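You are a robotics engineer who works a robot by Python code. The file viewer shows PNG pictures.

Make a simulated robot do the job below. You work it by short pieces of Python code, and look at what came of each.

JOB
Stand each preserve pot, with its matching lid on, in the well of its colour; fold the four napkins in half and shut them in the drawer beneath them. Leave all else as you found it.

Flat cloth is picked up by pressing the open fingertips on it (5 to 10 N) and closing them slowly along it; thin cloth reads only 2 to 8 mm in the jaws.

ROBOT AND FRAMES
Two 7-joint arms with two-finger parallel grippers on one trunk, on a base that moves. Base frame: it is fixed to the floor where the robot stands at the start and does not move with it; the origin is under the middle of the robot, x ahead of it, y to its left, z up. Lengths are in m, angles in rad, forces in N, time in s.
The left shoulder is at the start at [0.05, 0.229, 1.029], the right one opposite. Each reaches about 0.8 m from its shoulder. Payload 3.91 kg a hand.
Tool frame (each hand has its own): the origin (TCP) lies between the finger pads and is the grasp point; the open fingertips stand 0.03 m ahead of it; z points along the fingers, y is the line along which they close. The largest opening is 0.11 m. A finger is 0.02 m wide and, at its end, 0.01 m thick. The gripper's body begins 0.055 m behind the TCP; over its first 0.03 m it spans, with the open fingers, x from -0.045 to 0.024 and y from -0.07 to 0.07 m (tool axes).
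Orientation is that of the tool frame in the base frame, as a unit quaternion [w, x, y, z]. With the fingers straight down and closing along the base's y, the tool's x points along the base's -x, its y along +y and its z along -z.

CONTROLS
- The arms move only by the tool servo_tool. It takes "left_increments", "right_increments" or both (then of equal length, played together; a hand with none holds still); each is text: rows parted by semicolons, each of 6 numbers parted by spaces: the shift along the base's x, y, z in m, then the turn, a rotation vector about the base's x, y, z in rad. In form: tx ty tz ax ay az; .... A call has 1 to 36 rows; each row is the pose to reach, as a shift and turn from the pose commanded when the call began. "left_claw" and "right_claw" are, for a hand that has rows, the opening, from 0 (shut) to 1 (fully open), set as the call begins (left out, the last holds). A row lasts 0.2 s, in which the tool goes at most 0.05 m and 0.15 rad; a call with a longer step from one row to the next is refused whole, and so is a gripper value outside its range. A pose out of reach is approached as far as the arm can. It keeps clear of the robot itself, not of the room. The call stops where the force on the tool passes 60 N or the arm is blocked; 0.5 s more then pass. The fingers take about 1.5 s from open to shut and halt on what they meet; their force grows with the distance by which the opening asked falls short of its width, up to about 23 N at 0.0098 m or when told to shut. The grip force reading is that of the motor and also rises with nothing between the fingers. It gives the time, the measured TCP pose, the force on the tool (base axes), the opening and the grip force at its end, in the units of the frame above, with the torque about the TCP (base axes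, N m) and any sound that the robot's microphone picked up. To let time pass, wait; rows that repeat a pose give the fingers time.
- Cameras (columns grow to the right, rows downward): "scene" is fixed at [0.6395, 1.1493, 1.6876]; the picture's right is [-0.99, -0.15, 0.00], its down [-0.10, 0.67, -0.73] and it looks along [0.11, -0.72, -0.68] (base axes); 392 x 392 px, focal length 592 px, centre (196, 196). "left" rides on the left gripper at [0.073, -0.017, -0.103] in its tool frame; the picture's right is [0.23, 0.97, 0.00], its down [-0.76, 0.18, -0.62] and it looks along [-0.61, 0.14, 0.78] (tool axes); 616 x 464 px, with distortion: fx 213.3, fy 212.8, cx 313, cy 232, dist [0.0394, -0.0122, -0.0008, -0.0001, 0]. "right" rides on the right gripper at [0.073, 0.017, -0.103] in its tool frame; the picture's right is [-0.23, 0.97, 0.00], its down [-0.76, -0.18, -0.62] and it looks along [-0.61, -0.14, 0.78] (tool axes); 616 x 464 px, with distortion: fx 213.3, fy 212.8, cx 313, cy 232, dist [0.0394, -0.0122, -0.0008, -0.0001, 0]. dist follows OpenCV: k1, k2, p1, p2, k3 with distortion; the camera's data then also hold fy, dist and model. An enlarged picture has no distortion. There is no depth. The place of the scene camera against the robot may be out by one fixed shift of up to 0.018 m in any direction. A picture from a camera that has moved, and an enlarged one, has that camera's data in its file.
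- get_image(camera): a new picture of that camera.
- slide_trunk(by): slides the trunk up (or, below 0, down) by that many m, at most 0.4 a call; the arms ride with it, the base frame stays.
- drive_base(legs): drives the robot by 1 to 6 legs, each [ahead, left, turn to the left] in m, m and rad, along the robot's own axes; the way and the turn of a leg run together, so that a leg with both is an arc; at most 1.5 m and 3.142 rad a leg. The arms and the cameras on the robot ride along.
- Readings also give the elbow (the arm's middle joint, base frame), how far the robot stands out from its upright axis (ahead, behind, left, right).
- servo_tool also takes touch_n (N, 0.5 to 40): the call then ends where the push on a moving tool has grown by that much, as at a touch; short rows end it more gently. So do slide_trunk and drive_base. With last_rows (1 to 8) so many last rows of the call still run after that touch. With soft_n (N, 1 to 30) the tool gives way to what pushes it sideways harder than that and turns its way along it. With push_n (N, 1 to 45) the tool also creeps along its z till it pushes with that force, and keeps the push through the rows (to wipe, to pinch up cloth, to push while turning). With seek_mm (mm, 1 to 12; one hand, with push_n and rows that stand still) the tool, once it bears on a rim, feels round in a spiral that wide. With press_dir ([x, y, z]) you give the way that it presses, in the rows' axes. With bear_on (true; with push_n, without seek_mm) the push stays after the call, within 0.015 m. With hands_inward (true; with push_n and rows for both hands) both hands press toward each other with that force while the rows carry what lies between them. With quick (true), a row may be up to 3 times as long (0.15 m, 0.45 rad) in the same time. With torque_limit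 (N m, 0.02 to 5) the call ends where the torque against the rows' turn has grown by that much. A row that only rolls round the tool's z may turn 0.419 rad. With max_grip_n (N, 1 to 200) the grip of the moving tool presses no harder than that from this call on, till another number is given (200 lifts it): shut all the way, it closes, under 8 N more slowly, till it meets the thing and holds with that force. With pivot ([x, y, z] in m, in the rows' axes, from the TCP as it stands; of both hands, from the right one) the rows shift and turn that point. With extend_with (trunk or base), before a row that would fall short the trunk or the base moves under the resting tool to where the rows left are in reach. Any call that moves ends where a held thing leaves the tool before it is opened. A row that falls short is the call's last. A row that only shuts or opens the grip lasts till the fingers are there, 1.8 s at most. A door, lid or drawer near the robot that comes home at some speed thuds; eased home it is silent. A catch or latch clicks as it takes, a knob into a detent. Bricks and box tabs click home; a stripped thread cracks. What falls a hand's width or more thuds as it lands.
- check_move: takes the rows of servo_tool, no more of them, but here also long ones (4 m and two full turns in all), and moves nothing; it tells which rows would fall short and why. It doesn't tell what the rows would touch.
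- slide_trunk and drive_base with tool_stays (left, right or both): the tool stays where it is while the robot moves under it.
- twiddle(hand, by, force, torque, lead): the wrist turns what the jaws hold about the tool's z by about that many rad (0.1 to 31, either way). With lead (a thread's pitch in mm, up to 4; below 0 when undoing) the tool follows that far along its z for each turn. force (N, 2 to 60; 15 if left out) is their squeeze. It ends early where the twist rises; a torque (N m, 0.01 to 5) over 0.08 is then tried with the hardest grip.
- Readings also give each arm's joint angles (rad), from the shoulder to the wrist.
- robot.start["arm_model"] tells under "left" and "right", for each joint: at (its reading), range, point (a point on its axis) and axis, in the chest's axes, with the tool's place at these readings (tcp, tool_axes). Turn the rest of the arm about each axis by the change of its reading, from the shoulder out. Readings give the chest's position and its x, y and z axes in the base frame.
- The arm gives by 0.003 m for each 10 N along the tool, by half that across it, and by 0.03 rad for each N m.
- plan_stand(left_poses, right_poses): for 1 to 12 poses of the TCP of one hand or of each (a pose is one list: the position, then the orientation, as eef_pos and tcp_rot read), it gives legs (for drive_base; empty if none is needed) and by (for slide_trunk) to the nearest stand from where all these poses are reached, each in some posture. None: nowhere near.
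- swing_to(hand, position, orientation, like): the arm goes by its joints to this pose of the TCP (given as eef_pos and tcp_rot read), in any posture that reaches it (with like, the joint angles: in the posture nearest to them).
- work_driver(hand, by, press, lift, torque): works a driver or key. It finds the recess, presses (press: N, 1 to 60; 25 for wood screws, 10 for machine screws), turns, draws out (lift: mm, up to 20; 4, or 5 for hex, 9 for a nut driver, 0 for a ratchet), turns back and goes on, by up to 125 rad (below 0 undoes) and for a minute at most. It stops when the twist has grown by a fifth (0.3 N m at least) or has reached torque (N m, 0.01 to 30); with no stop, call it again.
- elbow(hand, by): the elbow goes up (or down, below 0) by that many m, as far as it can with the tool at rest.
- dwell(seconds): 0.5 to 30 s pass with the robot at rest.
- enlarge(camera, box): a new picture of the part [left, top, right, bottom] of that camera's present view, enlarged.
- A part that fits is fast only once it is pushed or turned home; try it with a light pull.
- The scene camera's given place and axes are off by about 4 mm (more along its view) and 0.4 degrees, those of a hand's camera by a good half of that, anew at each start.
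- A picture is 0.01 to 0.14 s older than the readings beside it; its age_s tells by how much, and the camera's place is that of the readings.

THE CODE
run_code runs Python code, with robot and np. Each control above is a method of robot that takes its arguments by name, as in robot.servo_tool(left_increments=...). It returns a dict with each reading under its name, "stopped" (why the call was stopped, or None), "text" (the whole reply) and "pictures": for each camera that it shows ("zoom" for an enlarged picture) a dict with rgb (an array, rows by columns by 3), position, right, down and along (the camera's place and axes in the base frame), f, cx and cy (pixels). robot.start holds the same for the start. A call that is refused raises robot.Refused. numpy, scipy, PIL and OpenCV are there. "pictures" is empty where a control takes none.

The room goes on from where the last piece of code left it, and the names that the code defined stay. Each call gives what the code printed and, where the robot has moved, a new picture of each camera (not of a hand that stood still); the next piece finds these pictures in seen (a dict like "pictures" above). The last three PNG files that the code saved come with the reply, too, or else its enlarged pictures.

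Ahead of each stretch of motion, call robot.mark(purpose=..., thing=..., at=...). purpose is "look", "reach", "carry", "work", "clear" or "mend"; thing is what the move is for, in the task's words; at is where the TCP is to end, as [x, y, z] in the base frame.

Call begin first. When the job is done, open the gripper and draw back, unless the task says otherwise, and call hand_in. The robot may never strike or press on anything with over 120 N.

Request:
begin()

```text
The code runs in /workdir/runs/start0.
t: 0.0
left_eef_pos: [0.4691, 0.334, 0.9497]
left_tcp_rot: [0.002, 0.001, 1.0, -0.003]
left_contact_force: [0.0, 0.0, 0.0]
left_ft_torque: [0.0, 0.0, 0.0]
left_gripper_width: 0.1102
left_grip_force: 0.1
left_joint angles: [1.957, 1.037, -1.742, 1.639, 1.778, -1.712, 0.597]
left_elbow: [0.2129, 0.4859, 1.0919]
right_eef_pos: [0.502, -0.1622, 0.9501]
right_tcp_rot: [-0.004, -0.001, 1.0, 0.0]
right_contact_force: [0.0, 0.0, 0.0]
right_ft_torque: [0.0, 0.0, 0.0]
right_gripper_width: 0.1102
right_grip_force: 0.0
right_joint angles: [1.819, 0.599, -1.581, 1.51, -1.365, 1.716, -2.218]
right_elbow: [0.3092, -0.3871, 1.094]
trunk travel left (down, up): [-0.249, 0.254]
robot x, y, heading: [-0.0011, 0.0017, -0.003]
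stands out: [0.55, 0.3, 0.55, 0.45]
chest position: [-0.0, -0.0001, 1.029]
chest axes: [[1.0, 0.0, 0.0], [0.0, 1.0, 0.0], [0.0, 0.0, 1.0]]
at 0 s; pictures: scene, right, left
```

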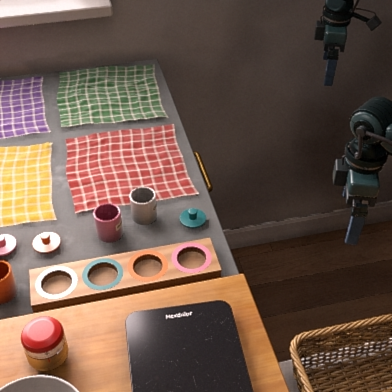

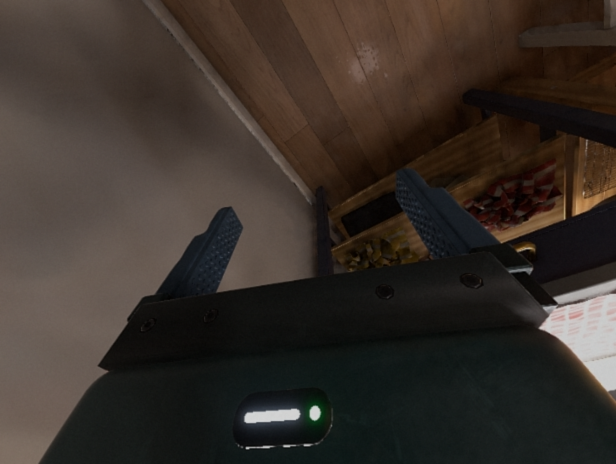

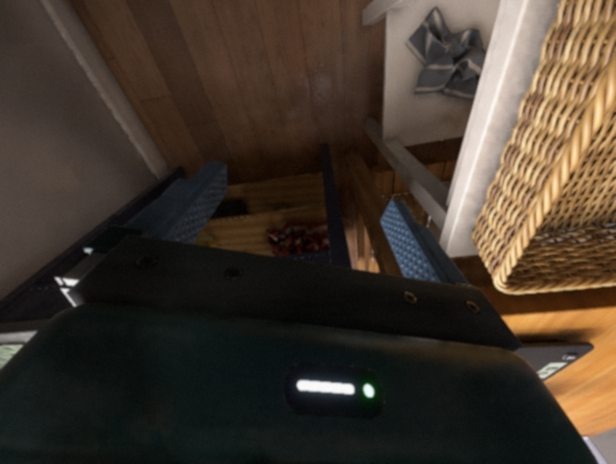

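```python
import numpy as np, cv2
from PIL import Image
print(robot.start.keys())
for k,v in robot.start.items():
    if k not in ('pictures','text'): print(k, v)
for c,p in robot.start['pictures'].items():
    print(c,{k:(v if k!='rgb' else v.shape) for k,v in p.items()})
def save(p,name,scale=1):
    im=Image.fromarray(p['rgb'] if isinstance(p,dict) else p)
    if scale!=1: im=im.resize((int(im.width*scale),int(im.height*scale)),Image.LANCZOS)
    im.save(name)
z=robot.enlarge(camera='scene',box=[0,0,392,392])
p=z['pictures']['zoom']; print({k:(v if k!='rgb' else v.shape) for k,v in p.items()})
save(robot.start['pictures']['scene'],'s.png',3)
```

```text
dict_keys(['stopped', 'text', 't', 'left_eef_pos', 'left_tcp_rot', 'left_contact_force', 'left_ft_torque', 'left_gripper_width', 'left_grip_force', 'left_joint angles', 'left_elbow', 'right_eef_pos', 'right_tcp_rot', 'right_contact_force', 'right_ft_torque', 'right_gripper_width', 'right_grip_force', 'right_joint angles', 'right_elbow', 'trunk travel left (down, up)', 'robot x, y, heading', 'stands out', 'chest position', 'chest axes', 'pictures', 'arm_model'])
stopped None
t 0.0
left_eef_pos [0.4691, 0.334, 0.9497]
left_tcp_rot [0.002, 0.001, 1.0, -0.003]
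left_contact_force [0.0, 0.0, 0.0]
left_ft_torque [0.0, 0.0, 0.0]
left_gripper_width 0.1102
left_grip_force 0.1
left_joint angles [1.957, 1.037, -1.742, 1.639, 1.778, -1.712, 0.597]
left_elbow [0.2129, 0.4859, 1.0919]
right_eef_pos [0.502, -0.1622, 0.9501]
right_tcp_rot [-0.004, -0.001, 1.0, 0.0]
right_contact_force [0.0, 0.0, 0.0]
right_ft_torque [0.0, 0.0, 0.0]
right_gripper_width 0.1102
right_grip_force 0.0
right_joint angles [1.819, 0.599, -1.581, 1.51, -1.365, 1.716, -2.218]
right_elbow [0.3092, -0.3871, 1.094]
trunk travel left (down, up) [-0.249, 0.254]
robot x, y, heading [-0.0011, 0.0017, -0.003]
stands out [0.55, 0.3, 0.55, 0.45]
chest position [-0.0, -0.0001, 1.029]
chest axes [[1.0, 0.0, 0.0], [0.0, 1.0, 0.0], [0.0, 0.0, 1.0]]
arm_model {'left': {'at': [1.95582, 1.03742, -1.74236, 1.63817, 1.77901, -1.71287, 0.59725], 'range': [[-1.15192, 2.96706], [-0.40143, 2.56563], [-2.56563, 2.56563], [0.03491, 2.51327], [-2.86234, 2.86234], [-2.00713, 2.00713], [-3.00197, 3.00197]], 'point': [[0.05, 0.1646, 0.0], [0.05, 0.229, 0.0], [0.0938, 0.3091, 0.0178], [0.2131, 0.4859, 0.0624], [0.3021, 0.4489, 0.0806], [0.4687, 0.335, 0.1106], [0.4688, 0.3347, 0.0556]], 'axis': [[0.0, -1.0, 0.0], [-0.3755, 0.0, 0.9268], [-0.4713, -0.8611, -0.191], [0.2338, 0.0868, -0.9684], [-0.8167, 0.5579, -0.1472], [-0.5645, -0.8255, 0.0031], [-0.003, 0.0058, 1.0]], 'slides': [False, False, False, False, False, False, False], 'tcp': [0.4692, 0.3339, -0.0794], 'tool_axes': [[-1.0, 0.0024, -0.003], [0.0025, 1.0, -0.0058], [0.003, -0.0058, -1.0]]}, 'right': {'at': [1.81846, 0.59812, -1.58179, 1.50901, -1.36555, 1.71601, -2.21884], 'range': [[-1.15192, 2.96706], [-0.40143, 2.56563], [-2.56563, 2.56563], [0.03491, 2.51327], [-2.86234, 2.86234], [-2.00713, 2.00713], [-3.00197, 3.00197]], 'point': [[0.05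, -0.1646, 0.0], [0.05, -0.229, 0.0], [0.1245, -0.2814, 0.0188], [0.3093, -0.387, 0.0653], [0.382, -0.3234, 0.0826], [0.5037, -0.1623, 0.1111], [0.5032, -0.1622, 0.0561]], 'axis': [[0.0, -1.0, 0.0], [0.2451, 0.0, -0.9695], [0.8012, -0.5631, 0.2025], [-0.2391, 0.009, 0.971], [0.5969, 0.7901, 0.1396], [-0.7985, 0.6019, 0.0077], [-0.0092, 0.0006, -1.0]], 'slides': [False, False, False, False, False, False, False], 'tcp': [0.502, -0.1621, -0.0789], 'tool_axes': [[-1.0, -0.0022, 0.0092], [-0.0022, 1.0, 0.0007], [-0.0092, 0.0006, -1.0]]}}
scene {'position': array([0.6395, 1.1493, 1.6876]), 'right': array([-0.9889, -0.1483,  0.    ]), 'down': array([-0.1009,  0.6727, -0.733 ]), 'along': array([ 0.1087, -0.7249, -0.6803]), 'f': 592.0, 'cx': 196.0, 'cy': 196.0, 'age_s': 0.086, 'rgb': (392, 392, 3)}
right {'position': array([ 0.4303, -0.1454,  1.0544]), 'right': array([ 0.2251,  0.9743, -0.0019]), 'down': array([ 0.7671, -0.176 ,  0.6169]), 'along': array([ 0.6007, -0.1403, -0.7871]), 'f': 213.3, 'cx': 313.0, 'cy': 232.0, 'fy': 212.8, 'dist': array([ 0.0394, -0.0122, -0.0008, -0.0001,  0.    ]), 'model': 'radial', 'age_s': 0.014, 'rgb': (464, 616, 3)}
left {'position': array([0.3961, 0.3183, 1.0527]), 'right': array([-0.2249,  0.9744, -0.007 ]), 'down': array([0.7597, 0.1799, 0.6249]), 'along': array([ 0.6102,  0.1352, -0.7807]), 'f': 213.3, 'cx': 313.0, 'cy': 232.0, 'fy': 212.8, 'dist': array([ 0.0394, -0.0122, -0.0008, -0.0001,  0.    ]), 'model': 'radial', 'age_s': 0.033, 'rgb': (464, 616, 3)}
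{'position': array([0.6395, 1.1493, 1.6876]), 'right': array([-0.9889, -0.1483,  0.    ]), 'down': array([-0.1009,  0.6727, -0.733 ]), 'along': array([ 0.1087, -0.7249, -0.6803]), 'f': 592.0, 'cx': 196.0, 'cy': 196.0, 'age_s': 0.086, 'rgb': (392, 392, 3)}
at 0 s; pictures: s.png
```

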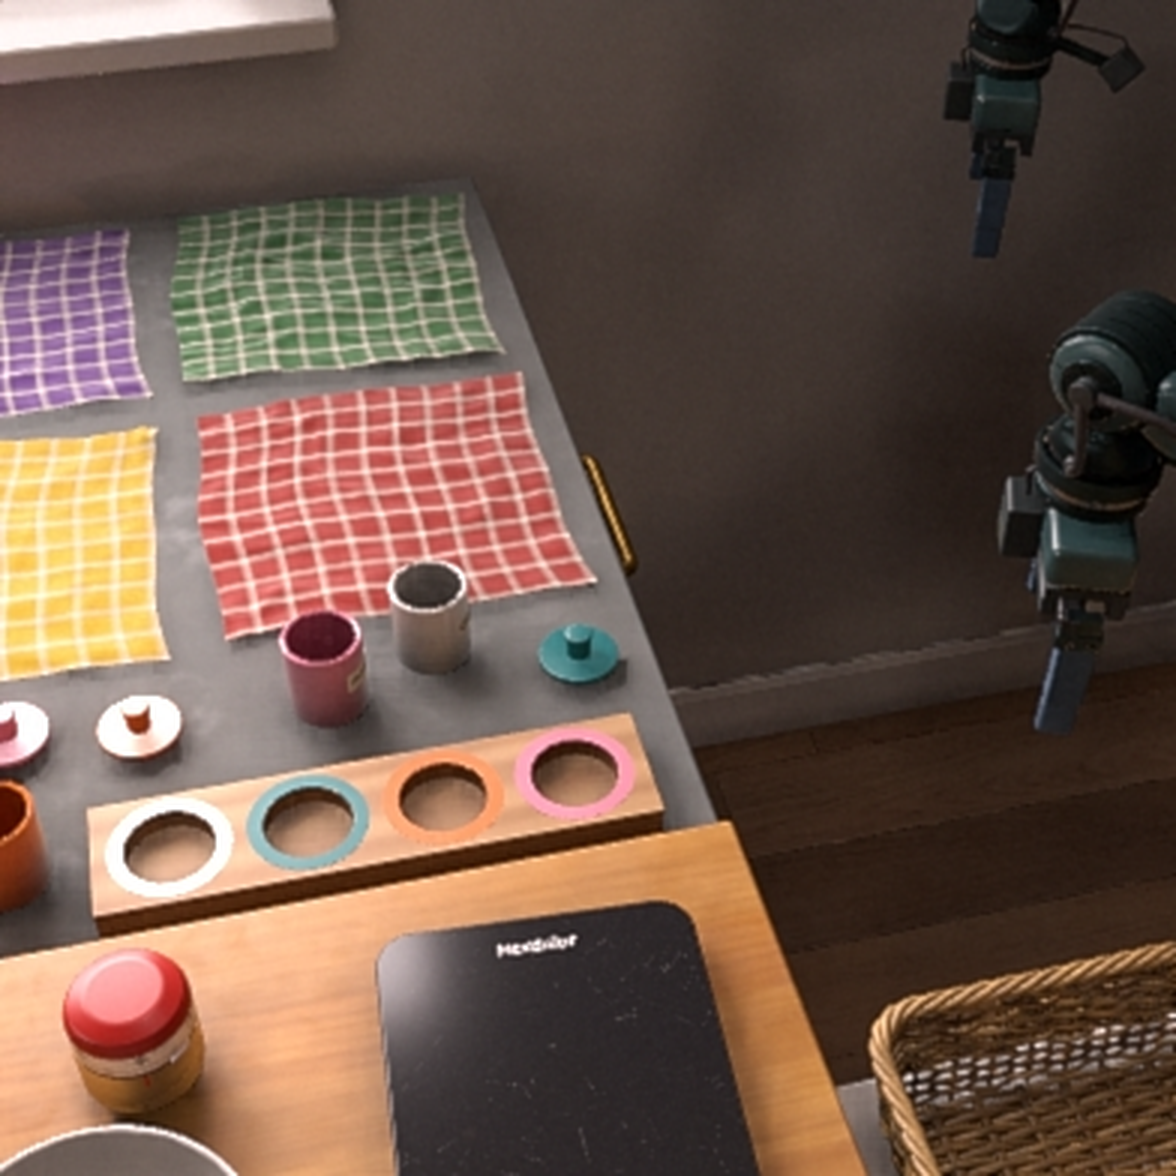

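```python
def zoom(cam,box,name=None):
    z=robot.enlarge(camera=cam,box=box)['pictures']['zoom']
    if name: save(z,name, 2 if z['rgb'].shape[1]<500 else 1)
    return z
z1=zoom('scene',[0,180,130,310],'z1.png')
z2=zoom('scene',[100,170,230,300],'z2.png')
z3=zoom('right',[400,130,616,400],'z3.png')
print(z1['rgb'].shape, z3['rgb'].shape, {k:v for k,v in z1.items() if k!='rgb'})
```

```text
(392, 392, 3) (462, 616, 3) {'position': array([0.6395, 1.1493, 1.6876]), 'right': array([-0.9889, -0.1483,  0.    ]), 'down': array([-0.1009,  0.6727, -0.733 ]), 'along': array([ 0.1087, -0.7249, -0.6803]), 'f': 1785.0, 'cx': 591.0, 'cy': 48.2, 'age_s': 0.086}
at 0 s; pictures: z1.png, z2.png, z3.png
```

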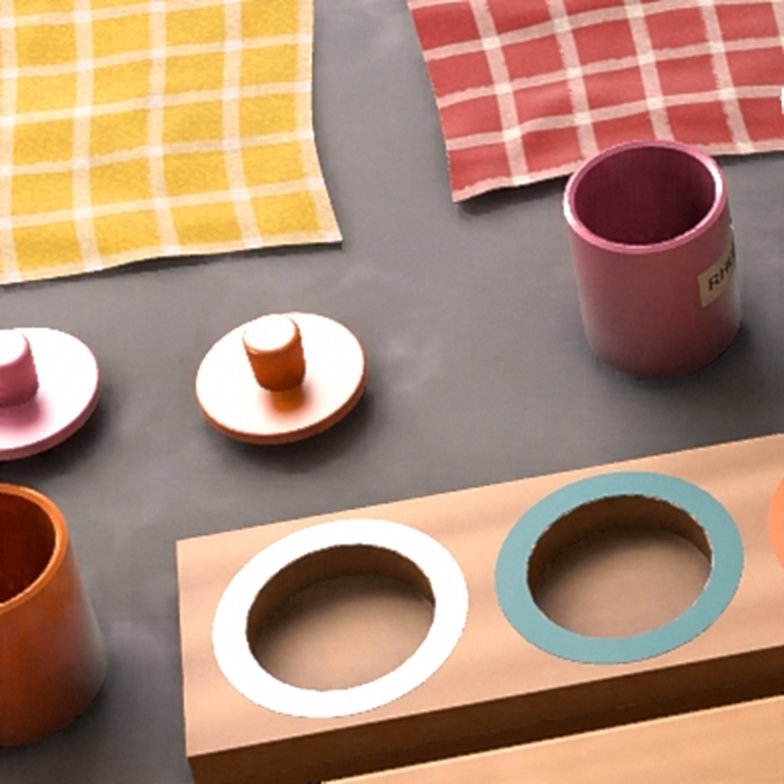

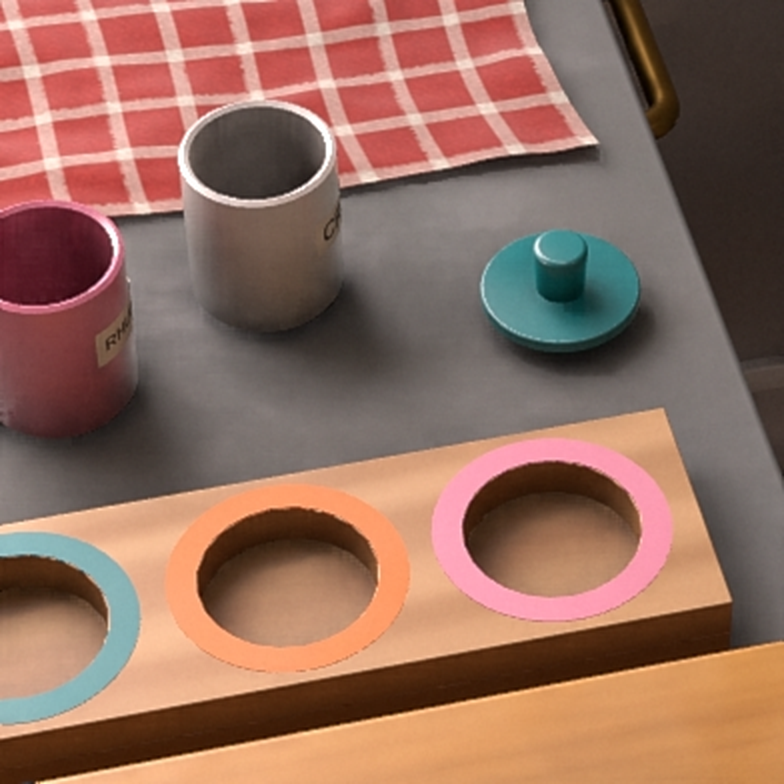

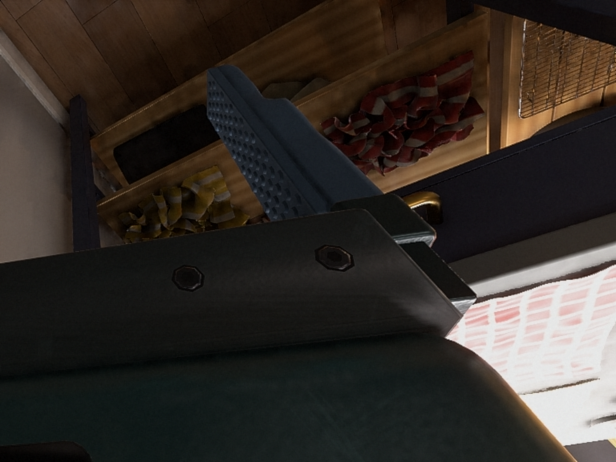

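```python
from scipy.spatial.transform import Rotation as Rot
def ray(p,u,v):
    fx=p['f']; fy=p.get('fy',fx)
    if p.get('dist') is not None:
        K=np.array([[fx,0,p['cx']],[0,fy,p['cy']],[0,0,1.]])
        x,y=cv2.undistortPointsIter(np.array([[[u,v]]],float),K,np.array(p['dist'],float),None,None,(3,100,1e-9))[0,0]
    else: x,y=(u-p['cx'])/fx,(v-p['cy'])/fy
    d=np.array(p['along'])+x*np.array(p['right'])+y*np.array(p['down'])
    return np.array(p['position'],float), d/np.linalg.norm(d)
def onz(p,u,v,z):
    o,d=ray(p,u,v); return o+d*(z-o[2])/d[2]
def onx(p,u,v,x):
    o,d=ray(p,u,v); return o+d*(x-o[0])/d[0]
def proj(p,P):
    P=np.atleast_2d(np.array(P,float))-np.array(p['position'])
    c=np.stack([P@p['right'],P@p['down'],P@p['along']],1)
    x=c[:,0]/c[:,2]; y=c[:,1]/c[:,2]
    if p.get('dist') is not None:
        k1,k2,p1,p2,k3=p['dist']; r2=x*x+y*y; f=1+k1*r2+k2*r2*r2+k3*r2**3
        x,y=x*f+2*p1*x*y+p2*(r2+2*x*x), y*f+p1*(r2+2*y*y)+2*p2*x*y
    return np.stack([p['f']*x+p['cx'],p.get('fy',p['f'])*y+p['cy']],1).squeeze()
def tri(*obs):
    A=np.zeros((3,3)); b=np.zeros(3); rs=[]
    for p,u,v in obs:
        o,d=ray(p,u,v); M=np.eye(3)-np.outer(d,d); A+=M; b+=M@o; rs.append((o,M))
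    X=np.linalg.solve(A,b)
    return X,[round(float(np.linalg.norm(M@(X-o))),4) for o,M in rs]
np.set_printoptions(precision=4,suppress=True)
S0=robot.start['pictures']
za=zoom('right',[480,200,616,400],'za.png')
zb=zoom('left',[0,200,200,420],'zb.png')
zc=zoom('left',[440,200,616,464],'zc.png')
for z in (0.7,0.75,0.8,0.85,0.9):
    print(z,[onz(S0['scene'],u,v,z) for u,v in [(157,60),(240,274),(199,194),(174,124),(66,138),(75,213)]])
```

```text
0.7 [array([ 1.0196, -0.5285,  0.7   ]), array([0.6673, 0.3264, 0.7   ]), array([0.7911, 0.0887, 0.7   ]), array([ 0.903 , -0.1892,  0.7   ]), array([ 1.1844, -0.0814,  0.7   ]), array([1.0731, 0.1984, 0.7   ])]
0.75 [array([ 1.0004, -0.4436,  0.75  ]), array([0.6659, 0.3681, 0.75  ]), array([0.7834, 0.1424, 0.75  ]), array([ 0.8897, -0.1215,  0.75  ]), array([ 1.1568, -0.0191,  0.75  ]), array([1.0512, 0.2466, 0.75  ])]
0.8 [array([ 0.9811, -0.3586,  0.8   ]), array([0.6645, 0.4098, 0.8   ]), array([0.7757, 0.1961, 0.8   ]), array([ 0.8763, -0.0537,  0.8   ]), array([1.1292, 0.0433, 0.8   ]), array([1.0292, 0.2947, 0.8   ])]
0.85 [array([ 0.9619, -0.2737,  0.85  ]), array([0.6631, 0.4514, 0.85  ]), array([0.7681, 0.2498, 0.85  ]), array([0.863 , 0.0141, 0.85  ]), array([1.1017, 0.1056, 0.85  ]), array([1.0072, 0.3428, 0.85  ])]
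0.9 [array([ 0.9426, -0.1887,  0.9   ]), array([0.6617, 0.4931, 0.9   ]), array([0.7604, 0.3035, 0.9   ]), array([0.8496, 0.0818, 0.9   ]), array([1.0741, 0.1679, 0.9   ]), array([0.9853, 0.391 , 0.9   ])]
at 0 s; pictures: za.png, zb.png, zc.png
```

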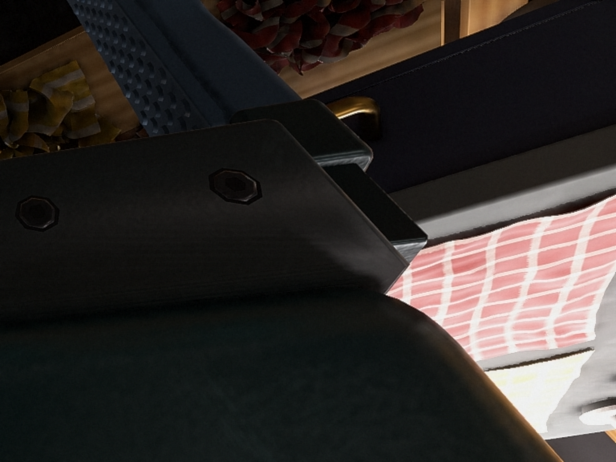

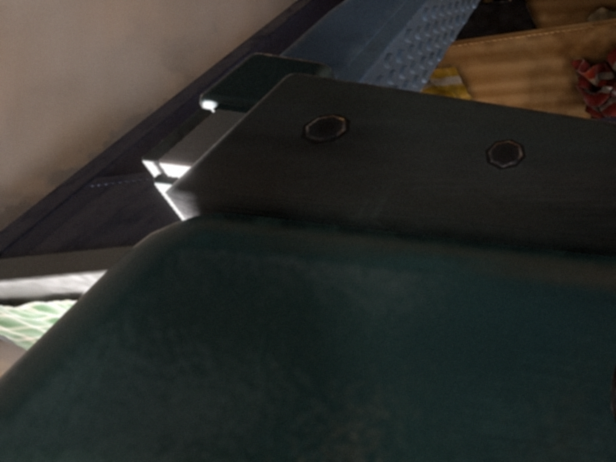

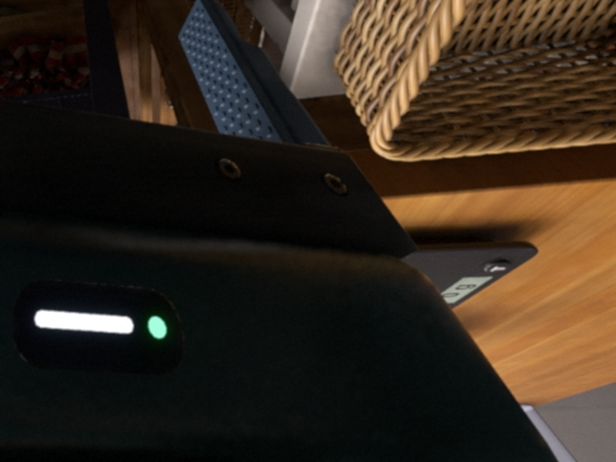

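```python
print(tri((za,594,349),(z1,341/2,241/2)))
print(tri((za,364,104),(z2,665/2,122/2)))
zd=zoom('right',[540,290,616,400],'zd.png')
ze=zoom('scene',[120,40,250,170],'ze.png')
zf=zoom('scene',[150,130,280,300],'zf.png')
```

```text
(array([1.0326, 0.3755, 0.8556]), [0.0027, 0.0027])
(array([0.7546, 0.1552, 0.7759]), [0.0015, 0.0015])
at 0 s; pictures: zd.png, ze.png, zf.png
```

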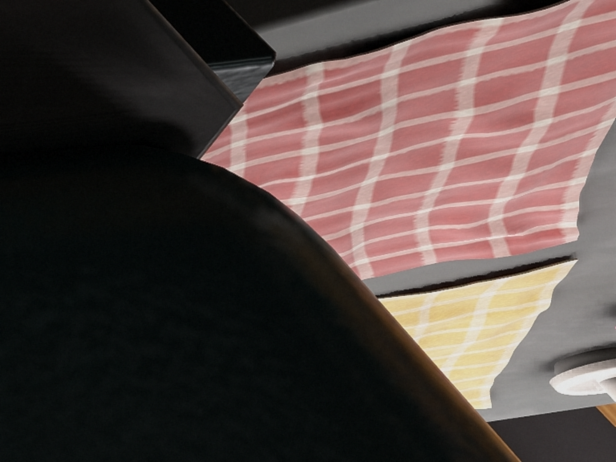

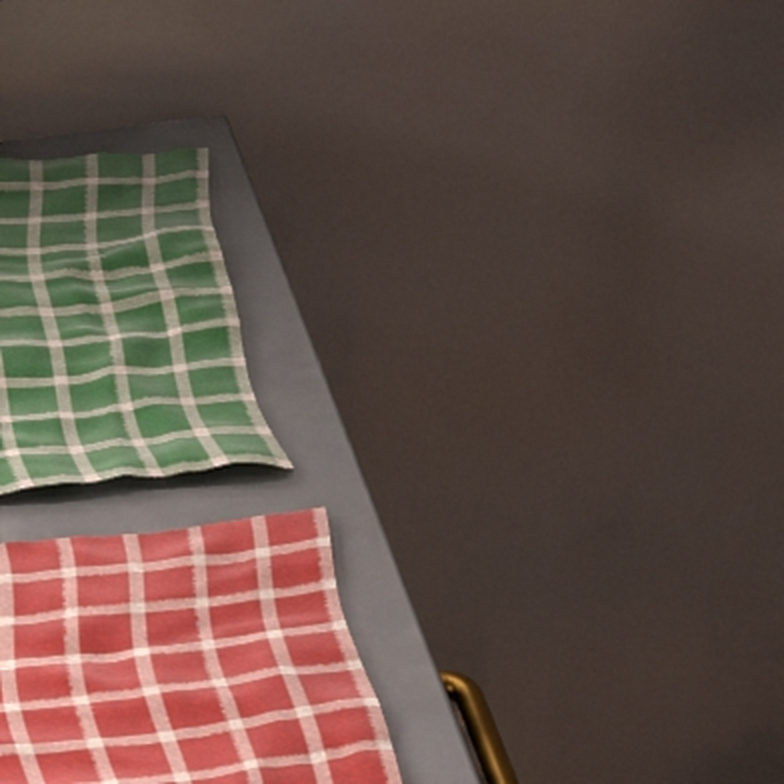

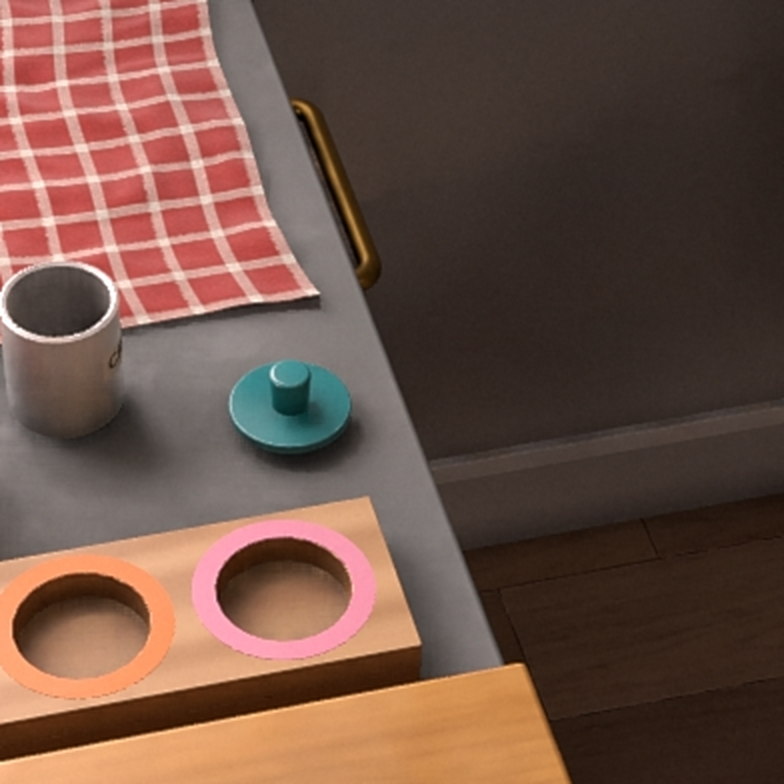

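```python
print(tri((zd,577,259),(z1,341/2,241/2)))
print(tri((zd,578,240),(z1,455/2,201/2)))
ZT=0.85
c0=onz(ze,222/2,115/2,ZT); c1=onz(zf,505/2,662/2,ZT); print(c0,c1)
d=(c1-c0); d/=np.linalg.norm(d); B=d; A=np.array([d[1],-d[0],0]); print(A,B,np.degrees(np.arctan2(A[1],A[0])))
O=c0.copy(); O[2]=0
def T(P): P=np.array(P)-O; return np.array([P@A,P@B,P[2]])
def W(a,b,z): return O+a*A+b*B+np.array([0,0,z])
def topview(p,z,a0=-0.3,a1=0.7,b0=-0.1,b1=1.1,res=0.001,grid=0.1,mask=True):
    aa=np.arange(a1,a0,-res); bb=np.arange(b1,b0,-res)
    AA,BB=np.meshgrid(aa,bb,indexing='ij')
    P=O+AA[...,None]*A+BB[...,None]*B+np.array([0,0,z])
    uv=proj(p,P.reshape(-1,3)).reshape(AA.shape+(2,)).astype(np.float32)
    c=(P-np.array(p['position'])); zc=c@np.array(p['along']); r=np.linalg.norm(c,axis=-1)
    uv[zc/r<0.4]=-100
    im=cv2.remap(np.ascontiguousarray(p['rgb']),uv[...,0],uv[...,1],cv2.INTER_CUBIC)
    if grid:
        ov=im.copy()
        for a in np.arange(np.ceil(a0/grid)*grid,a1,grid):
            r=int(round((a1-a)/res)); cv2.line(ov,(0,r),(im.shape[1],r),(0,255,255),1); cv2.putText(im,'%.2f'%a,(2,r-2),0,0.45,(0,255,255),1); cv2.putText(ov,'%.2f'%a,(2,r-2),0,0.45,(0,255,255),1)
        for b in np.arange(np.ceil(b0/grid)*grid,b1,grid):
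            r=int(round((b1-b)/res)); cv2.line(ov,(r,0),(r,im.shape[0]),(0,255,255),1); cv2.putText(im,'%.2f'%b,(r+2,12),0,0.45,(0,255,255),1); cv2.putText(ov,'%.2f'%b,(r+2,12),0,0.45,(0,255,255),1)
        im=cv2.addWeighted(im,0.65,ov,0.35,0)
    return im
save(topview(S0['scene'],ZT),'top.png')
print('robot',T([0,0,0]),'L',T(robot.start['left_eef_pos']),'R',T(robot.start['right_eef_pos']),T(robot.start['right_elbow']),T(robot.start['left_elbow']))
print('yellow far corner',T(onz(zd,490,407,ZT)),'back edge',T(onz(zd,540,415,ZT)))
print('skirting', T(onz(zf,600/2,530/2,0)),T(onz(S0['right'],200,95,0)),T(onz(S0['right'],300,185,0)))
# basket, stand
print('basket corner',tri((S0['scene'],293,345),(S0['left'],497,288)))
X=tri((S0['scene'],293,345),(S0['left'],497,288))[0]; print(T(X))
for u,v in [(385,140),(385,10),(372,122),(443,255),(365,20)]:
    print((u,v),[T(onz(S0['left'],u,v,z)) for z in (0,0.2,0.7)])
```

```text
(array([1.0327, 0.3756, 0.8559]), [0.0024, 0.0024])
(array([0.9999, 0.355 , 0.8591]), [0.0024, 0.0024])
[ 0.9634 -0.2786  0.85  ] [0.6641 0.4505 0.85  ]
[0.9251 0.3798 0.    ] [-0.3798  0.9251  0.    ] 22.319698475653738
robot [-0.7854  0.6236  0.    ] L [-0.2246  0.7544  0.9497] R [-0.3827  0.2829  0.9501] [-0.6464  0.1481  1.094 ] [-0.404   0.9922  1.0919]
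yellow far corner [0.5804 0.5717 0.85  ] back edge [0.6188 0.6    0.85  ]
skirting [-0.3644  0.0055  0.    ] [-0.6239 -0.1187  0.    ] [-0.0705 -0.0256  0.    ]
basket corner (array([0.5679, 0.6031, 0.8754]), [0.0027, 0.0027])
[-0.031   0.9659  0.8754]
(385, 140) [array([0.0431, 1.0433, 0.    ]), array([-0.0217,  0.9909,  0.2   ]), array([-0.1838,  0.86  ,  0.7   ])]
(385, 10) [array([-0.3807,  1.0207,  0.    ]), array([-0.3651,  0.9726,  0.2   ]), array([-0.3258,  0.8524,  0.7   ])]
(372, 122) [array([-0.0433,  0.9829,  0.    ]), array([-0.0917,  0.942 ,  0.2   ]), array([-0.2128,  0.8397,  0.7   ])]
(443, 255) [array([0.8686, 1.4628, 0.    ]), array([0.647 , 1.3307, 0.2   ]), array([0.0928, 1.0005, 0.7   ])]
(365, 20) [array([-0.368 ,  0.9539,  0.    ]), array([-0.3547,  0.9185,  0.2   ]), array([-0.3215,  0.83  ,  0.7   ])]
at 0 s; pictures: top.png
```

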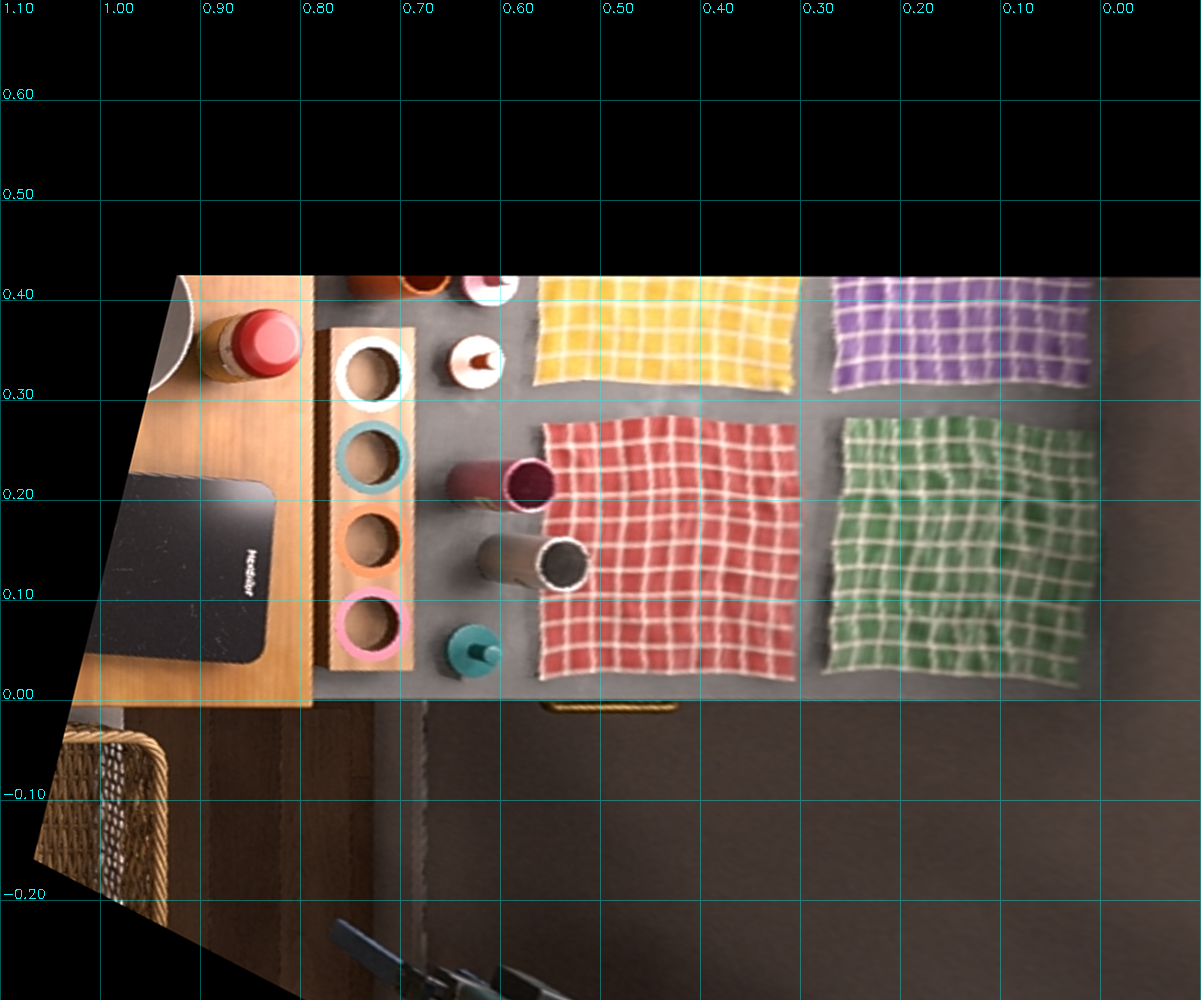

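```python
def onb(p,u,v,b):
    o,d=ray(p,u,v); t=(b-(o-O)@B)/(d@B); return T(o+t*d)
def ona(p,u,v,a):
    o,d=ray(p,u,v); t=(a-(o-O)@A)/(d@A); return T(o+t*d)
zs=zoom('scene',[0,0,130,130],'zs.png')
for b in (-0.02,0,0.03,0.06,0.1): print(b,onb(S0['scene'],111,15,b),onb(S0['scene'],111,5,b),onb(S0['scene'],0,27,b))
TH=np.arctan2(A[1],A[0])
def Rtool(yaw=0,tilt=0,lean=0):
    # fingers down, tool x -> -A at yaw 0; tilt>0 points fingers ahead (table axes, before yaw); lean>0 points fingers left
    R0=np.array([[-1,0,0],[0,1,0],[0,0,-1.]])
    return Rot.from_euler('z',TH+yaw)*Rot.from_euler('x',lean)*Rot.from_euler('y',-tilt)*Rot.from_matrix(R0)
def quat(R): q=R.as_quat(); return [float(q[3]),float(q[0]),float(q[1]),float(q[2])]
def pose(a,b,z,**k): return [float(x) for x in W(a,b,z)]+quat(Rtool(**k))
for a in (0.15,0.3,0.35,0.4,0.45,0.5,0.55):
    r=robot.plan_stand(left_poses=[pose(a,0.7,0.89)])
    print(a,r['text'])
print(r.keys())
r=robot.check_move(left_increments='0.3 0 0 0 0 0'); print(r)
save(S0['right'],'r.png',2); save(S0['left'],'l.png',2)
```

```text
-0.02 [ 0.1116 -0.02    0.9832] [ 0.1089 -0.02    1.0103] [ 0.3928 -0.02    0.9835]
0 [0.1133 0.     0.9928] [0.1107 0.     1.0195] [0.3908 0.     0.9931]
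0.03 [0.116  0.03   1.0073] [0.1135 0.03   1.0334] [0.3877 0.03   1.0075]
0.06 [0.1187 0.06   1.0217] [0.1162 0.06   1.0473] [0.3846 0.06   1.022 ]
0.1 [0.1223 0.1    1.0409] [0.1199 0.1    1.0658] [0.3805 0.1    1.0412]
0.15 legs: [[0.3, 0.15, 0.0]]
by: 0.0
0.3 legs: [[0.45, 0.15, 0.0]]
by: 0.0
0.35 legs: [[0.525, 0.15, 0.0]]
by: 0.0
0.4 legs: [[0.525, 0.15, 0.0], [0.0, 0.0, -0.262]]
by: 0.0
0.45 legs: [[0.525, 0.15, 0.0], [0.0, 0.0, -0.524]]
by: 0.0
0.5 legs: [[0.525, 0.15, 0.0], [0.0, 0.0, -0.524]]
by: 0.0
0.55 legs: None
by: None
dict_keys(['stopped', 'text', 'legs', 'by', 'pictures'])
{'stopped': None, 'text': 'left hand would fall short: row 1 (row 1: the arm is stretched; short by 0.127 m and 0.0 rad; no clear posture reaches the last pose from here; it does with the base 0.2 m ahead and 0.0 to the left; with extend_with the robot looks for a place from which the rows are in reach)', 'left hand would fall short': 'row 1 (row 1: the arm is stretched; short by 0.127 m and 0.0 rad; no clear posture reaches the last pose from here; it does with the base 0.2 m ahead and 0.0 to the left; with extend_with the robot looks for a place from which the rows are in reach)', 'pictures': {}}
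at 0 s; pictures: scene, zs.png, r.png, l.png
```

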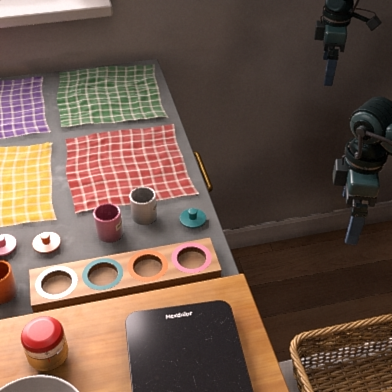

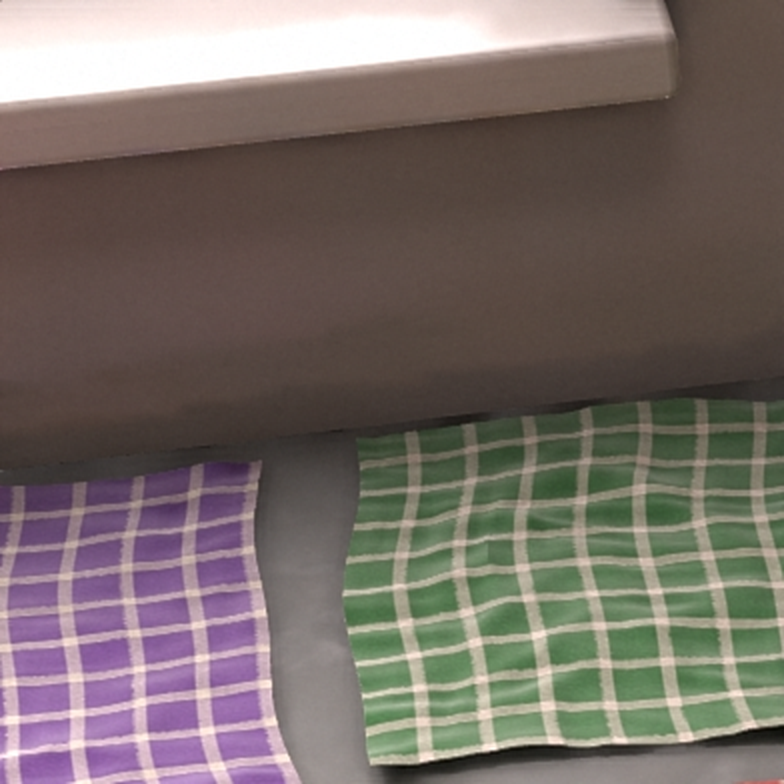

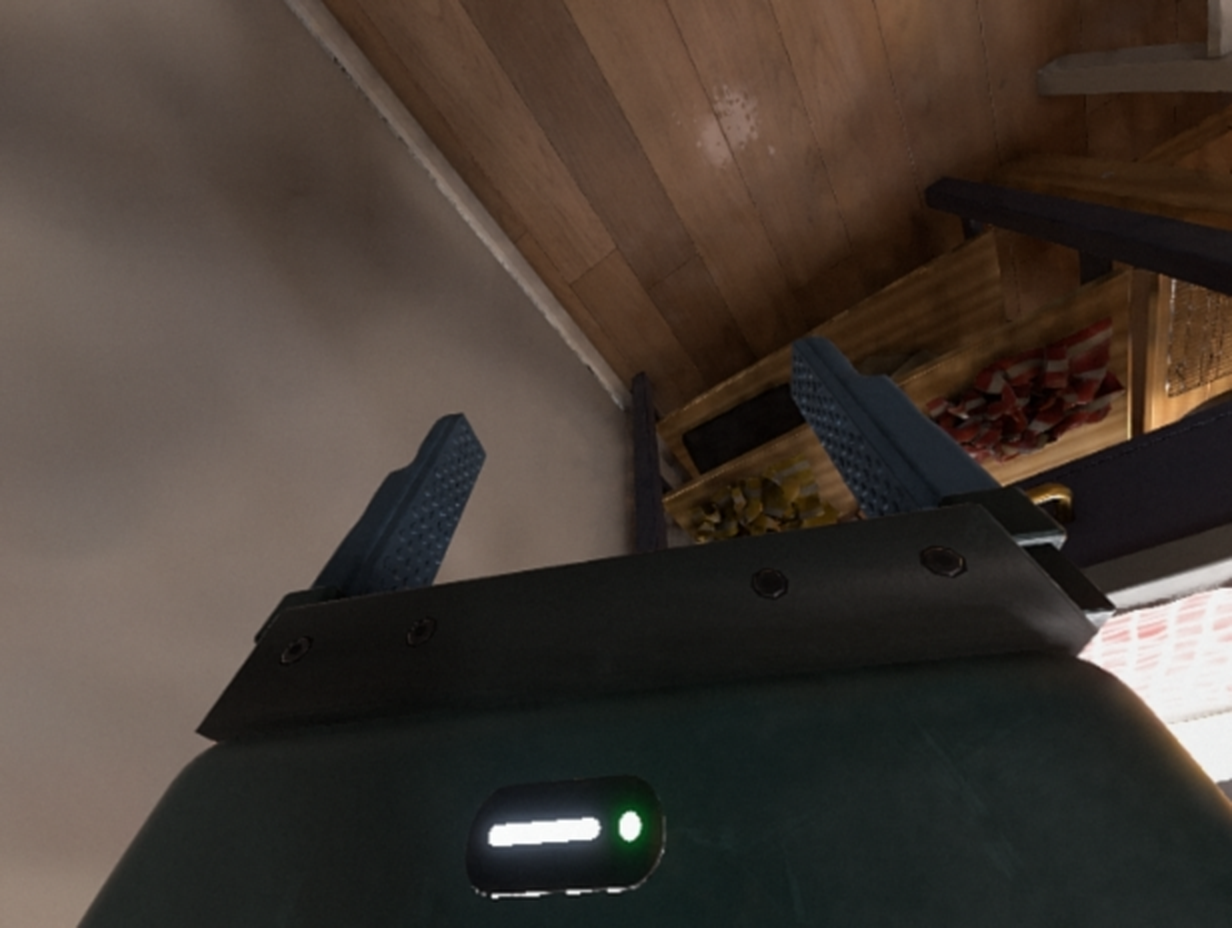

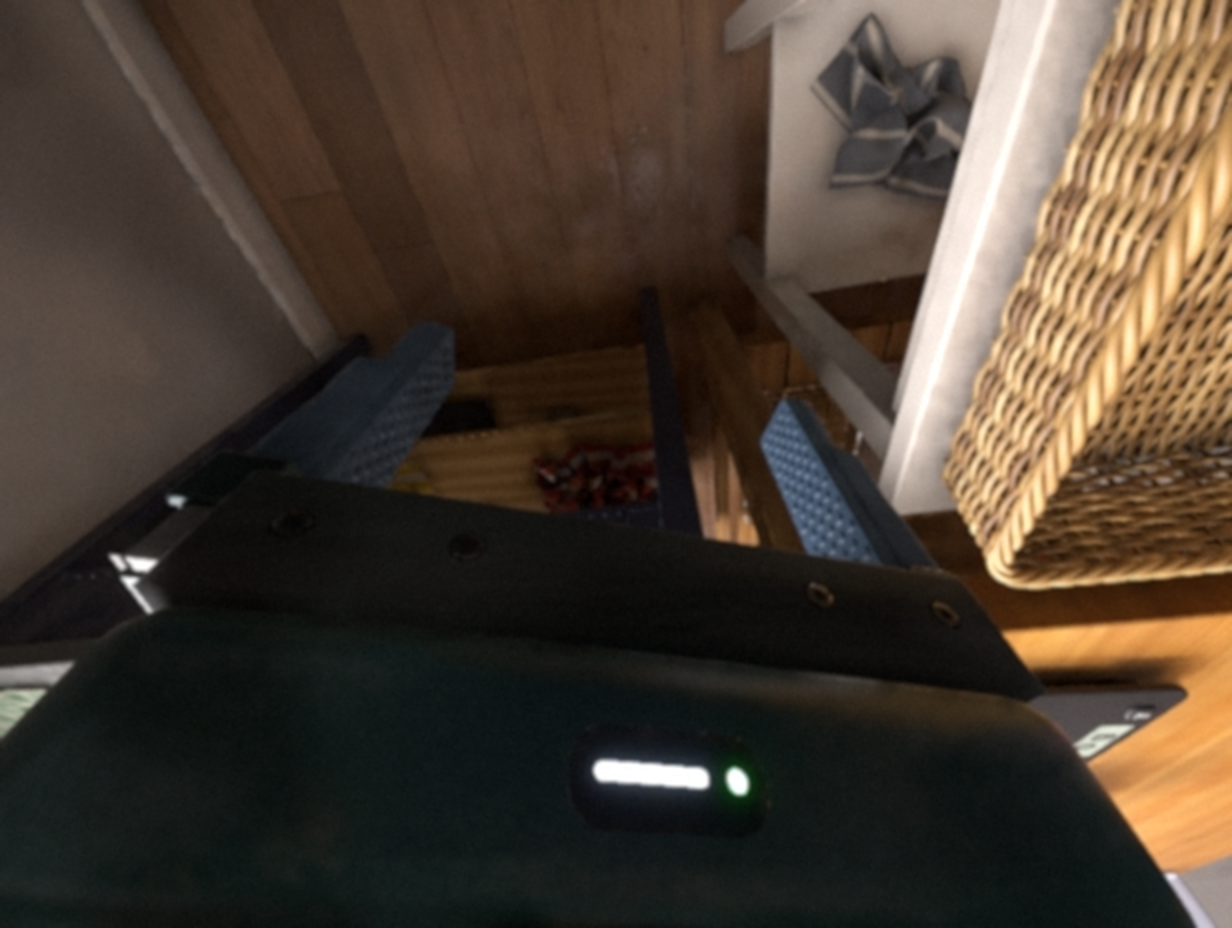

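```python
print('lid in right cam',T(onz(zd,600,378,0.862)))
zg=zoom('right',[585,330,616,400],'zg.png')
print('legs',T(onz(S0['right'],319,187,0)),T(onz(S0['right'],465,98,0)),T(onz(S0['left'],325,144,0)),T(onz(S0['left'],180,168,0)))
print('stand leg',T(onz(S0['right'],520,38,0)),T(onz(S0['left'],368,120,0)),T(onz(S0['left'],364,22,0)))
print('skirt',T(onz(S0['right'],160,5,0)),T(onz(S0['right'],310,190,0)),T(onz(S0['left'],72,2,0)),T(onz(S0['left'],168,165,0)))
import itertools
for b in (0.3,0.45,0.6,0.75):
  for a in (0.36,0.42,0.46,0.5,0.52,0.54):
    r=robot.plan_stand(left_poses=[pose(a,b,0.89)])
    if r['legs']:
        l=r['legs']; print(a,b,T([l[0][0],l[0][1],0])[:2], round(np.degrees(sum(x[2] for x in l)-TH)),r['by'])
    else: print(a,b,r['legs'])
```

```text
lid in right cam [0.494  0.6041 0.862 ]
legs [-0.0023  0.0507  0.    ] [0.0183 0.7662 0.    ] [0.0147 0.7662 0.    ] [0.0179 0.0272 0.    ]
stand leg [-0.0633  0.9657  0.    ] [-0.0543  0.9655  0.    ] [-0.3636  0.9505  0.    ]
skirt [-0.859  -0.0124  0.    ] [-0.0159  0.0008  0.    ] [-0.572  -0.0155  0.    ] [-0.0052 -0.0229  0.    ]
0.36 0.3 [-0.2589  0.3264] -37 0.0
0.42 0.3 [-0.2589  0.3264] -52 0.0
0.46 0.3 [-0.2589  0.3264] -82 0.0
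0.5 0.3 [-0.2589  0.3264] -82 0.0
0.52 0.3 [-0.2589  0.3264] -82 0.0
0.54 0.3 [-0.2304  0.3957] -82 -0.1
0.36 0.45 [-0.2304  0.3957] -22 0.0
0.42 0.45 [-0.2589  0.3264] -52 0.0
0.46 0.45 [-0.2428  0.563 ] -82 0.0
0.5 0.45 [-0.2428  0.563 ] -82 0.0
0.52 0.45 [-0.2428  0.563 ] -82 0.0
0.54 0.45 [-0.2428  0.563 ] -82 0.0
0.36 0.6 [-0.2304  0.3957] -22 0.0
0.42 0.6 [-0.2713  0.4936] -52 0.0
0.46 0.6 [-0.2428  0.563 ] -52 0.0
0.5 0.6 [-0.2428  0.563 ] -82 0.0
0.52 0.6 [-0.2428  0.563 ] -82 0.0
0.54 0.6 [-0.2428  0.563 ] -82 0.0
0.36 0.75 [-0.2428  0.563 ] -22 0.0
0.42 0.75 [-0.2428  0.563 ] -37 0.0
0.46 0.75 [-0.2428  0.563 ] -52 0.0
0.5 0.75 [-0.2428  0.563 ] -52 0.0
0.52 0.75 [-0.2428  0.563 ] -52 0.0
0.54 0.75 [-0.2428  0.563 ] -52 0.0
at 0 s; pictures: scene, zg.png
```

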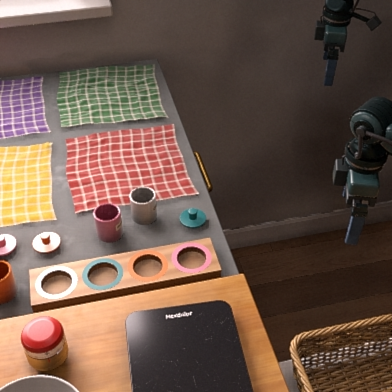

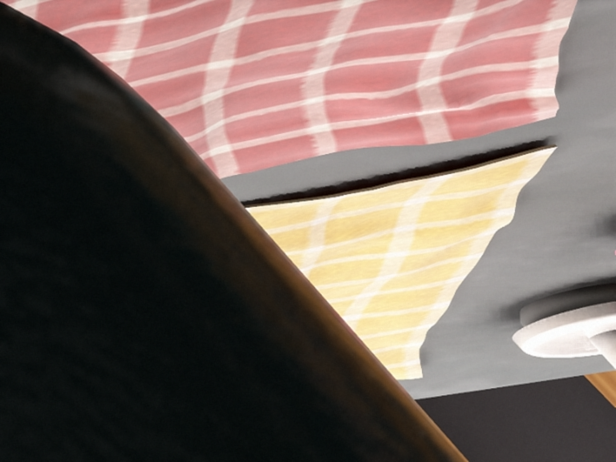

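```python
from scipy.optimize import least_squares
AM=robot.start['arm_model']
def fk(h,q):
    m=AM[h]; R=np.eye(3); t=np.zeros(3); pts=[]
    for i in range(7):
        p=np.array(m['point'][i]); ax=np.array(m['axis'][i]); ax=ax/np.linalg.norm(ax)
        pts.append(R@p+t)
        Ri=Rot.from_rotvec(ax*(q[i]-m['at'][i])).as_matrix()
        t=R@(p-Ri@p)+t; R=R@Ri
    return R@np.array(m['tcp'])+t, R@np.array(m['tool_axes']).T, np.array(pts)
for h in ('left','right'):
    p,R,pts=fk(h,AM[h]['at']); print(h,p,np.linalg.norm(pts[3]-pts[1]),np.linalg.norm(pts[5]-pts[3]),np.linalg.norm(p-pts[5]))
    q=np.array(AM[h]['at']); 
    for e in (0.035,0.3,0.6,2.513):
        q[3]=e; pts=fk(h,q)[2]; print(e,np.linalg.norm(pts[5]-pts[1]))
def to_chest(stand,P,R):
    # stand=(a,b,heading rel table,chest z)
    c=W(stand[0],stand[1],stand[3]); Rz=Rot.from_euler('z',TH+stand[2])
    return Rz.inv().apply(np.array(P)-c), Rz.inv()*R
def ik(h,p,R,q0):
    lo=np.array(AM[h]['range'])[:,0]+0.03; hi=np.array(AM[h]['range'])[:,1]-0.03
    def f(q):
        pp,RR,_=fk(h,q)
        return np.r_[pp-p,0.3*(Rot.from_matrix(RR)*R.inv()).as_rotvec(),0.002*(q-q0)]
    s=least_squares(f,np.clip(q0,lo+1e-4,hi-1e-4),bounds=(lo,hi))
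    return s.x,np.linalg.norm(s.fun[:6])
ST=dict(robot.start)
def Rq(q): return Rot.from_quat([q[1],q[2],q[3],q[0]])
def rows_txt(rows): return '; '.join(' '.join('%.5f'%x for x in r) for r in rows)
def chk_stand(h,stand,poses):
    # emulate another stand by moving the poses into the present chest frame
    p0=np.array(ST[h+'_eef_pos']); R0=Rq(ST[h+'_tcp_rot']); C=np.array(ST['chest position']); RC=Rot.from_matrix(np.array(ST['chest axes']).T)
    rows=[]
    for P,R in poses:
        p,Rr=to_chest(stand,P,R); rows.append(np.r_[C+RC.apply(p)-p0,(RC*Rr*R0.inv()).as_rotvec()])
    return robot.check_move(**{h+'_increments':rows_txt(rows)})['text']
for stand in [(-0.27,0.58,-0.39,1.13),(-0.27,0.58,-0.26,1.13)]:
  print(stand)
  for nm,a,b,z,k in [('pinkwell',0.075,0.75,0.90,{}),('pinkwell up',0.075,0.75,1.0,{}),('pinkwell lid',0.075,0.75,0.955,{}),('teallid',0.05,0.635,0.89,{}),('whitelid',0.495,0.615,0.89,dict(tilt=0.35)),('pinklid',0.42,0.62,0.89,{}),('tealpot',0.52,0.73,0.9,dict(tilt=0.35))]:
    print(nm,chk_stand('left',stand,[(W(a,b,z),Rtool(**k))]))
```

```text
left [ 0.4692  0.3339 -0.0794] 0.31063319204489404 0.30070818079992434 0.19000384206641718
0.035 0.6106389204014878
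0.3 0.6091580547249794
0.6 0.5946065924436523
2.513 0.22680188641104004
right [ 0.502  -0.1621 -0.0789] 0.3105874756006752 0.30063115274369023 0.19000771036986894
0.035 0.6105137919750963
0.3 0.6090401963578953
0.6 0.5944994720294279
2.513 0.22680646759840287
(-0.27, 0.58, -0.39, 1.13)
pinkwell left hand would fall short: row 1 (row 1: joint 4 at its end (1 is at the shoulder); short by 0.013 m and 0.017 rad; the last pose is in reach with the trunk moved by 0.05 m; with extend_with the robot looks for a place from which the rows are in reach)
pinkwell up left hand would fall short: row 1 (row 1: joint 4 at its end (1 is at the shoulder); short by 0.006 m and 0.0 rad; the last pose is in reach with the trunk moved by -0.05 m; with extend_with the robot looks for a place from which the rows are in reach)
pinkwell lid left hand would fall short: row 1 (row 1: joint 4 at its end (1 is at the shoulder); short by 0.014 m and 0.017 rad; the last pose is in reach with the trunk moved by -0.1 m; with extend_with the robot looks for a place from which the rows are in reach)
teallid every row is in reach
whitelid every row is in reach
pinklid every row is in reach
tealpot every row is in reach
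(-0.27, 0.58, -0.26, 1.13)
pinkwell every row is in reach
pinkwell up every row is in reach
pinkwell lid every row is in reach
teallid every row is in reach
whitelid left hand would fall short: row 1 (row 1: the arm is stretched; short by 0.013 m and 0.017 rad; no clear posture reaches the last pose from here; it does with the base 0.1 m ahead and 0.0 to the left; it does with the tool turned by [0.14, -0.506, 0.0] rad about the base axes; with extend_with the robot looks for a place from which the rows are in reach)
pinklid every row is in reach
tealpot left hand would fall short: row 1 (row 1: the arm is stretched; short by 0.016 m and 0.017 rad; no clear posture reaches the last pose from here; it does with the base 0.1 m ahead and 0.0 to the left; it does with the tool turned by [0.14, -0.506, 0.0] rad about the base axes; with extend_with the robot looks for a place from which the rows are in reach)
at 0 s; pictures: scene
```

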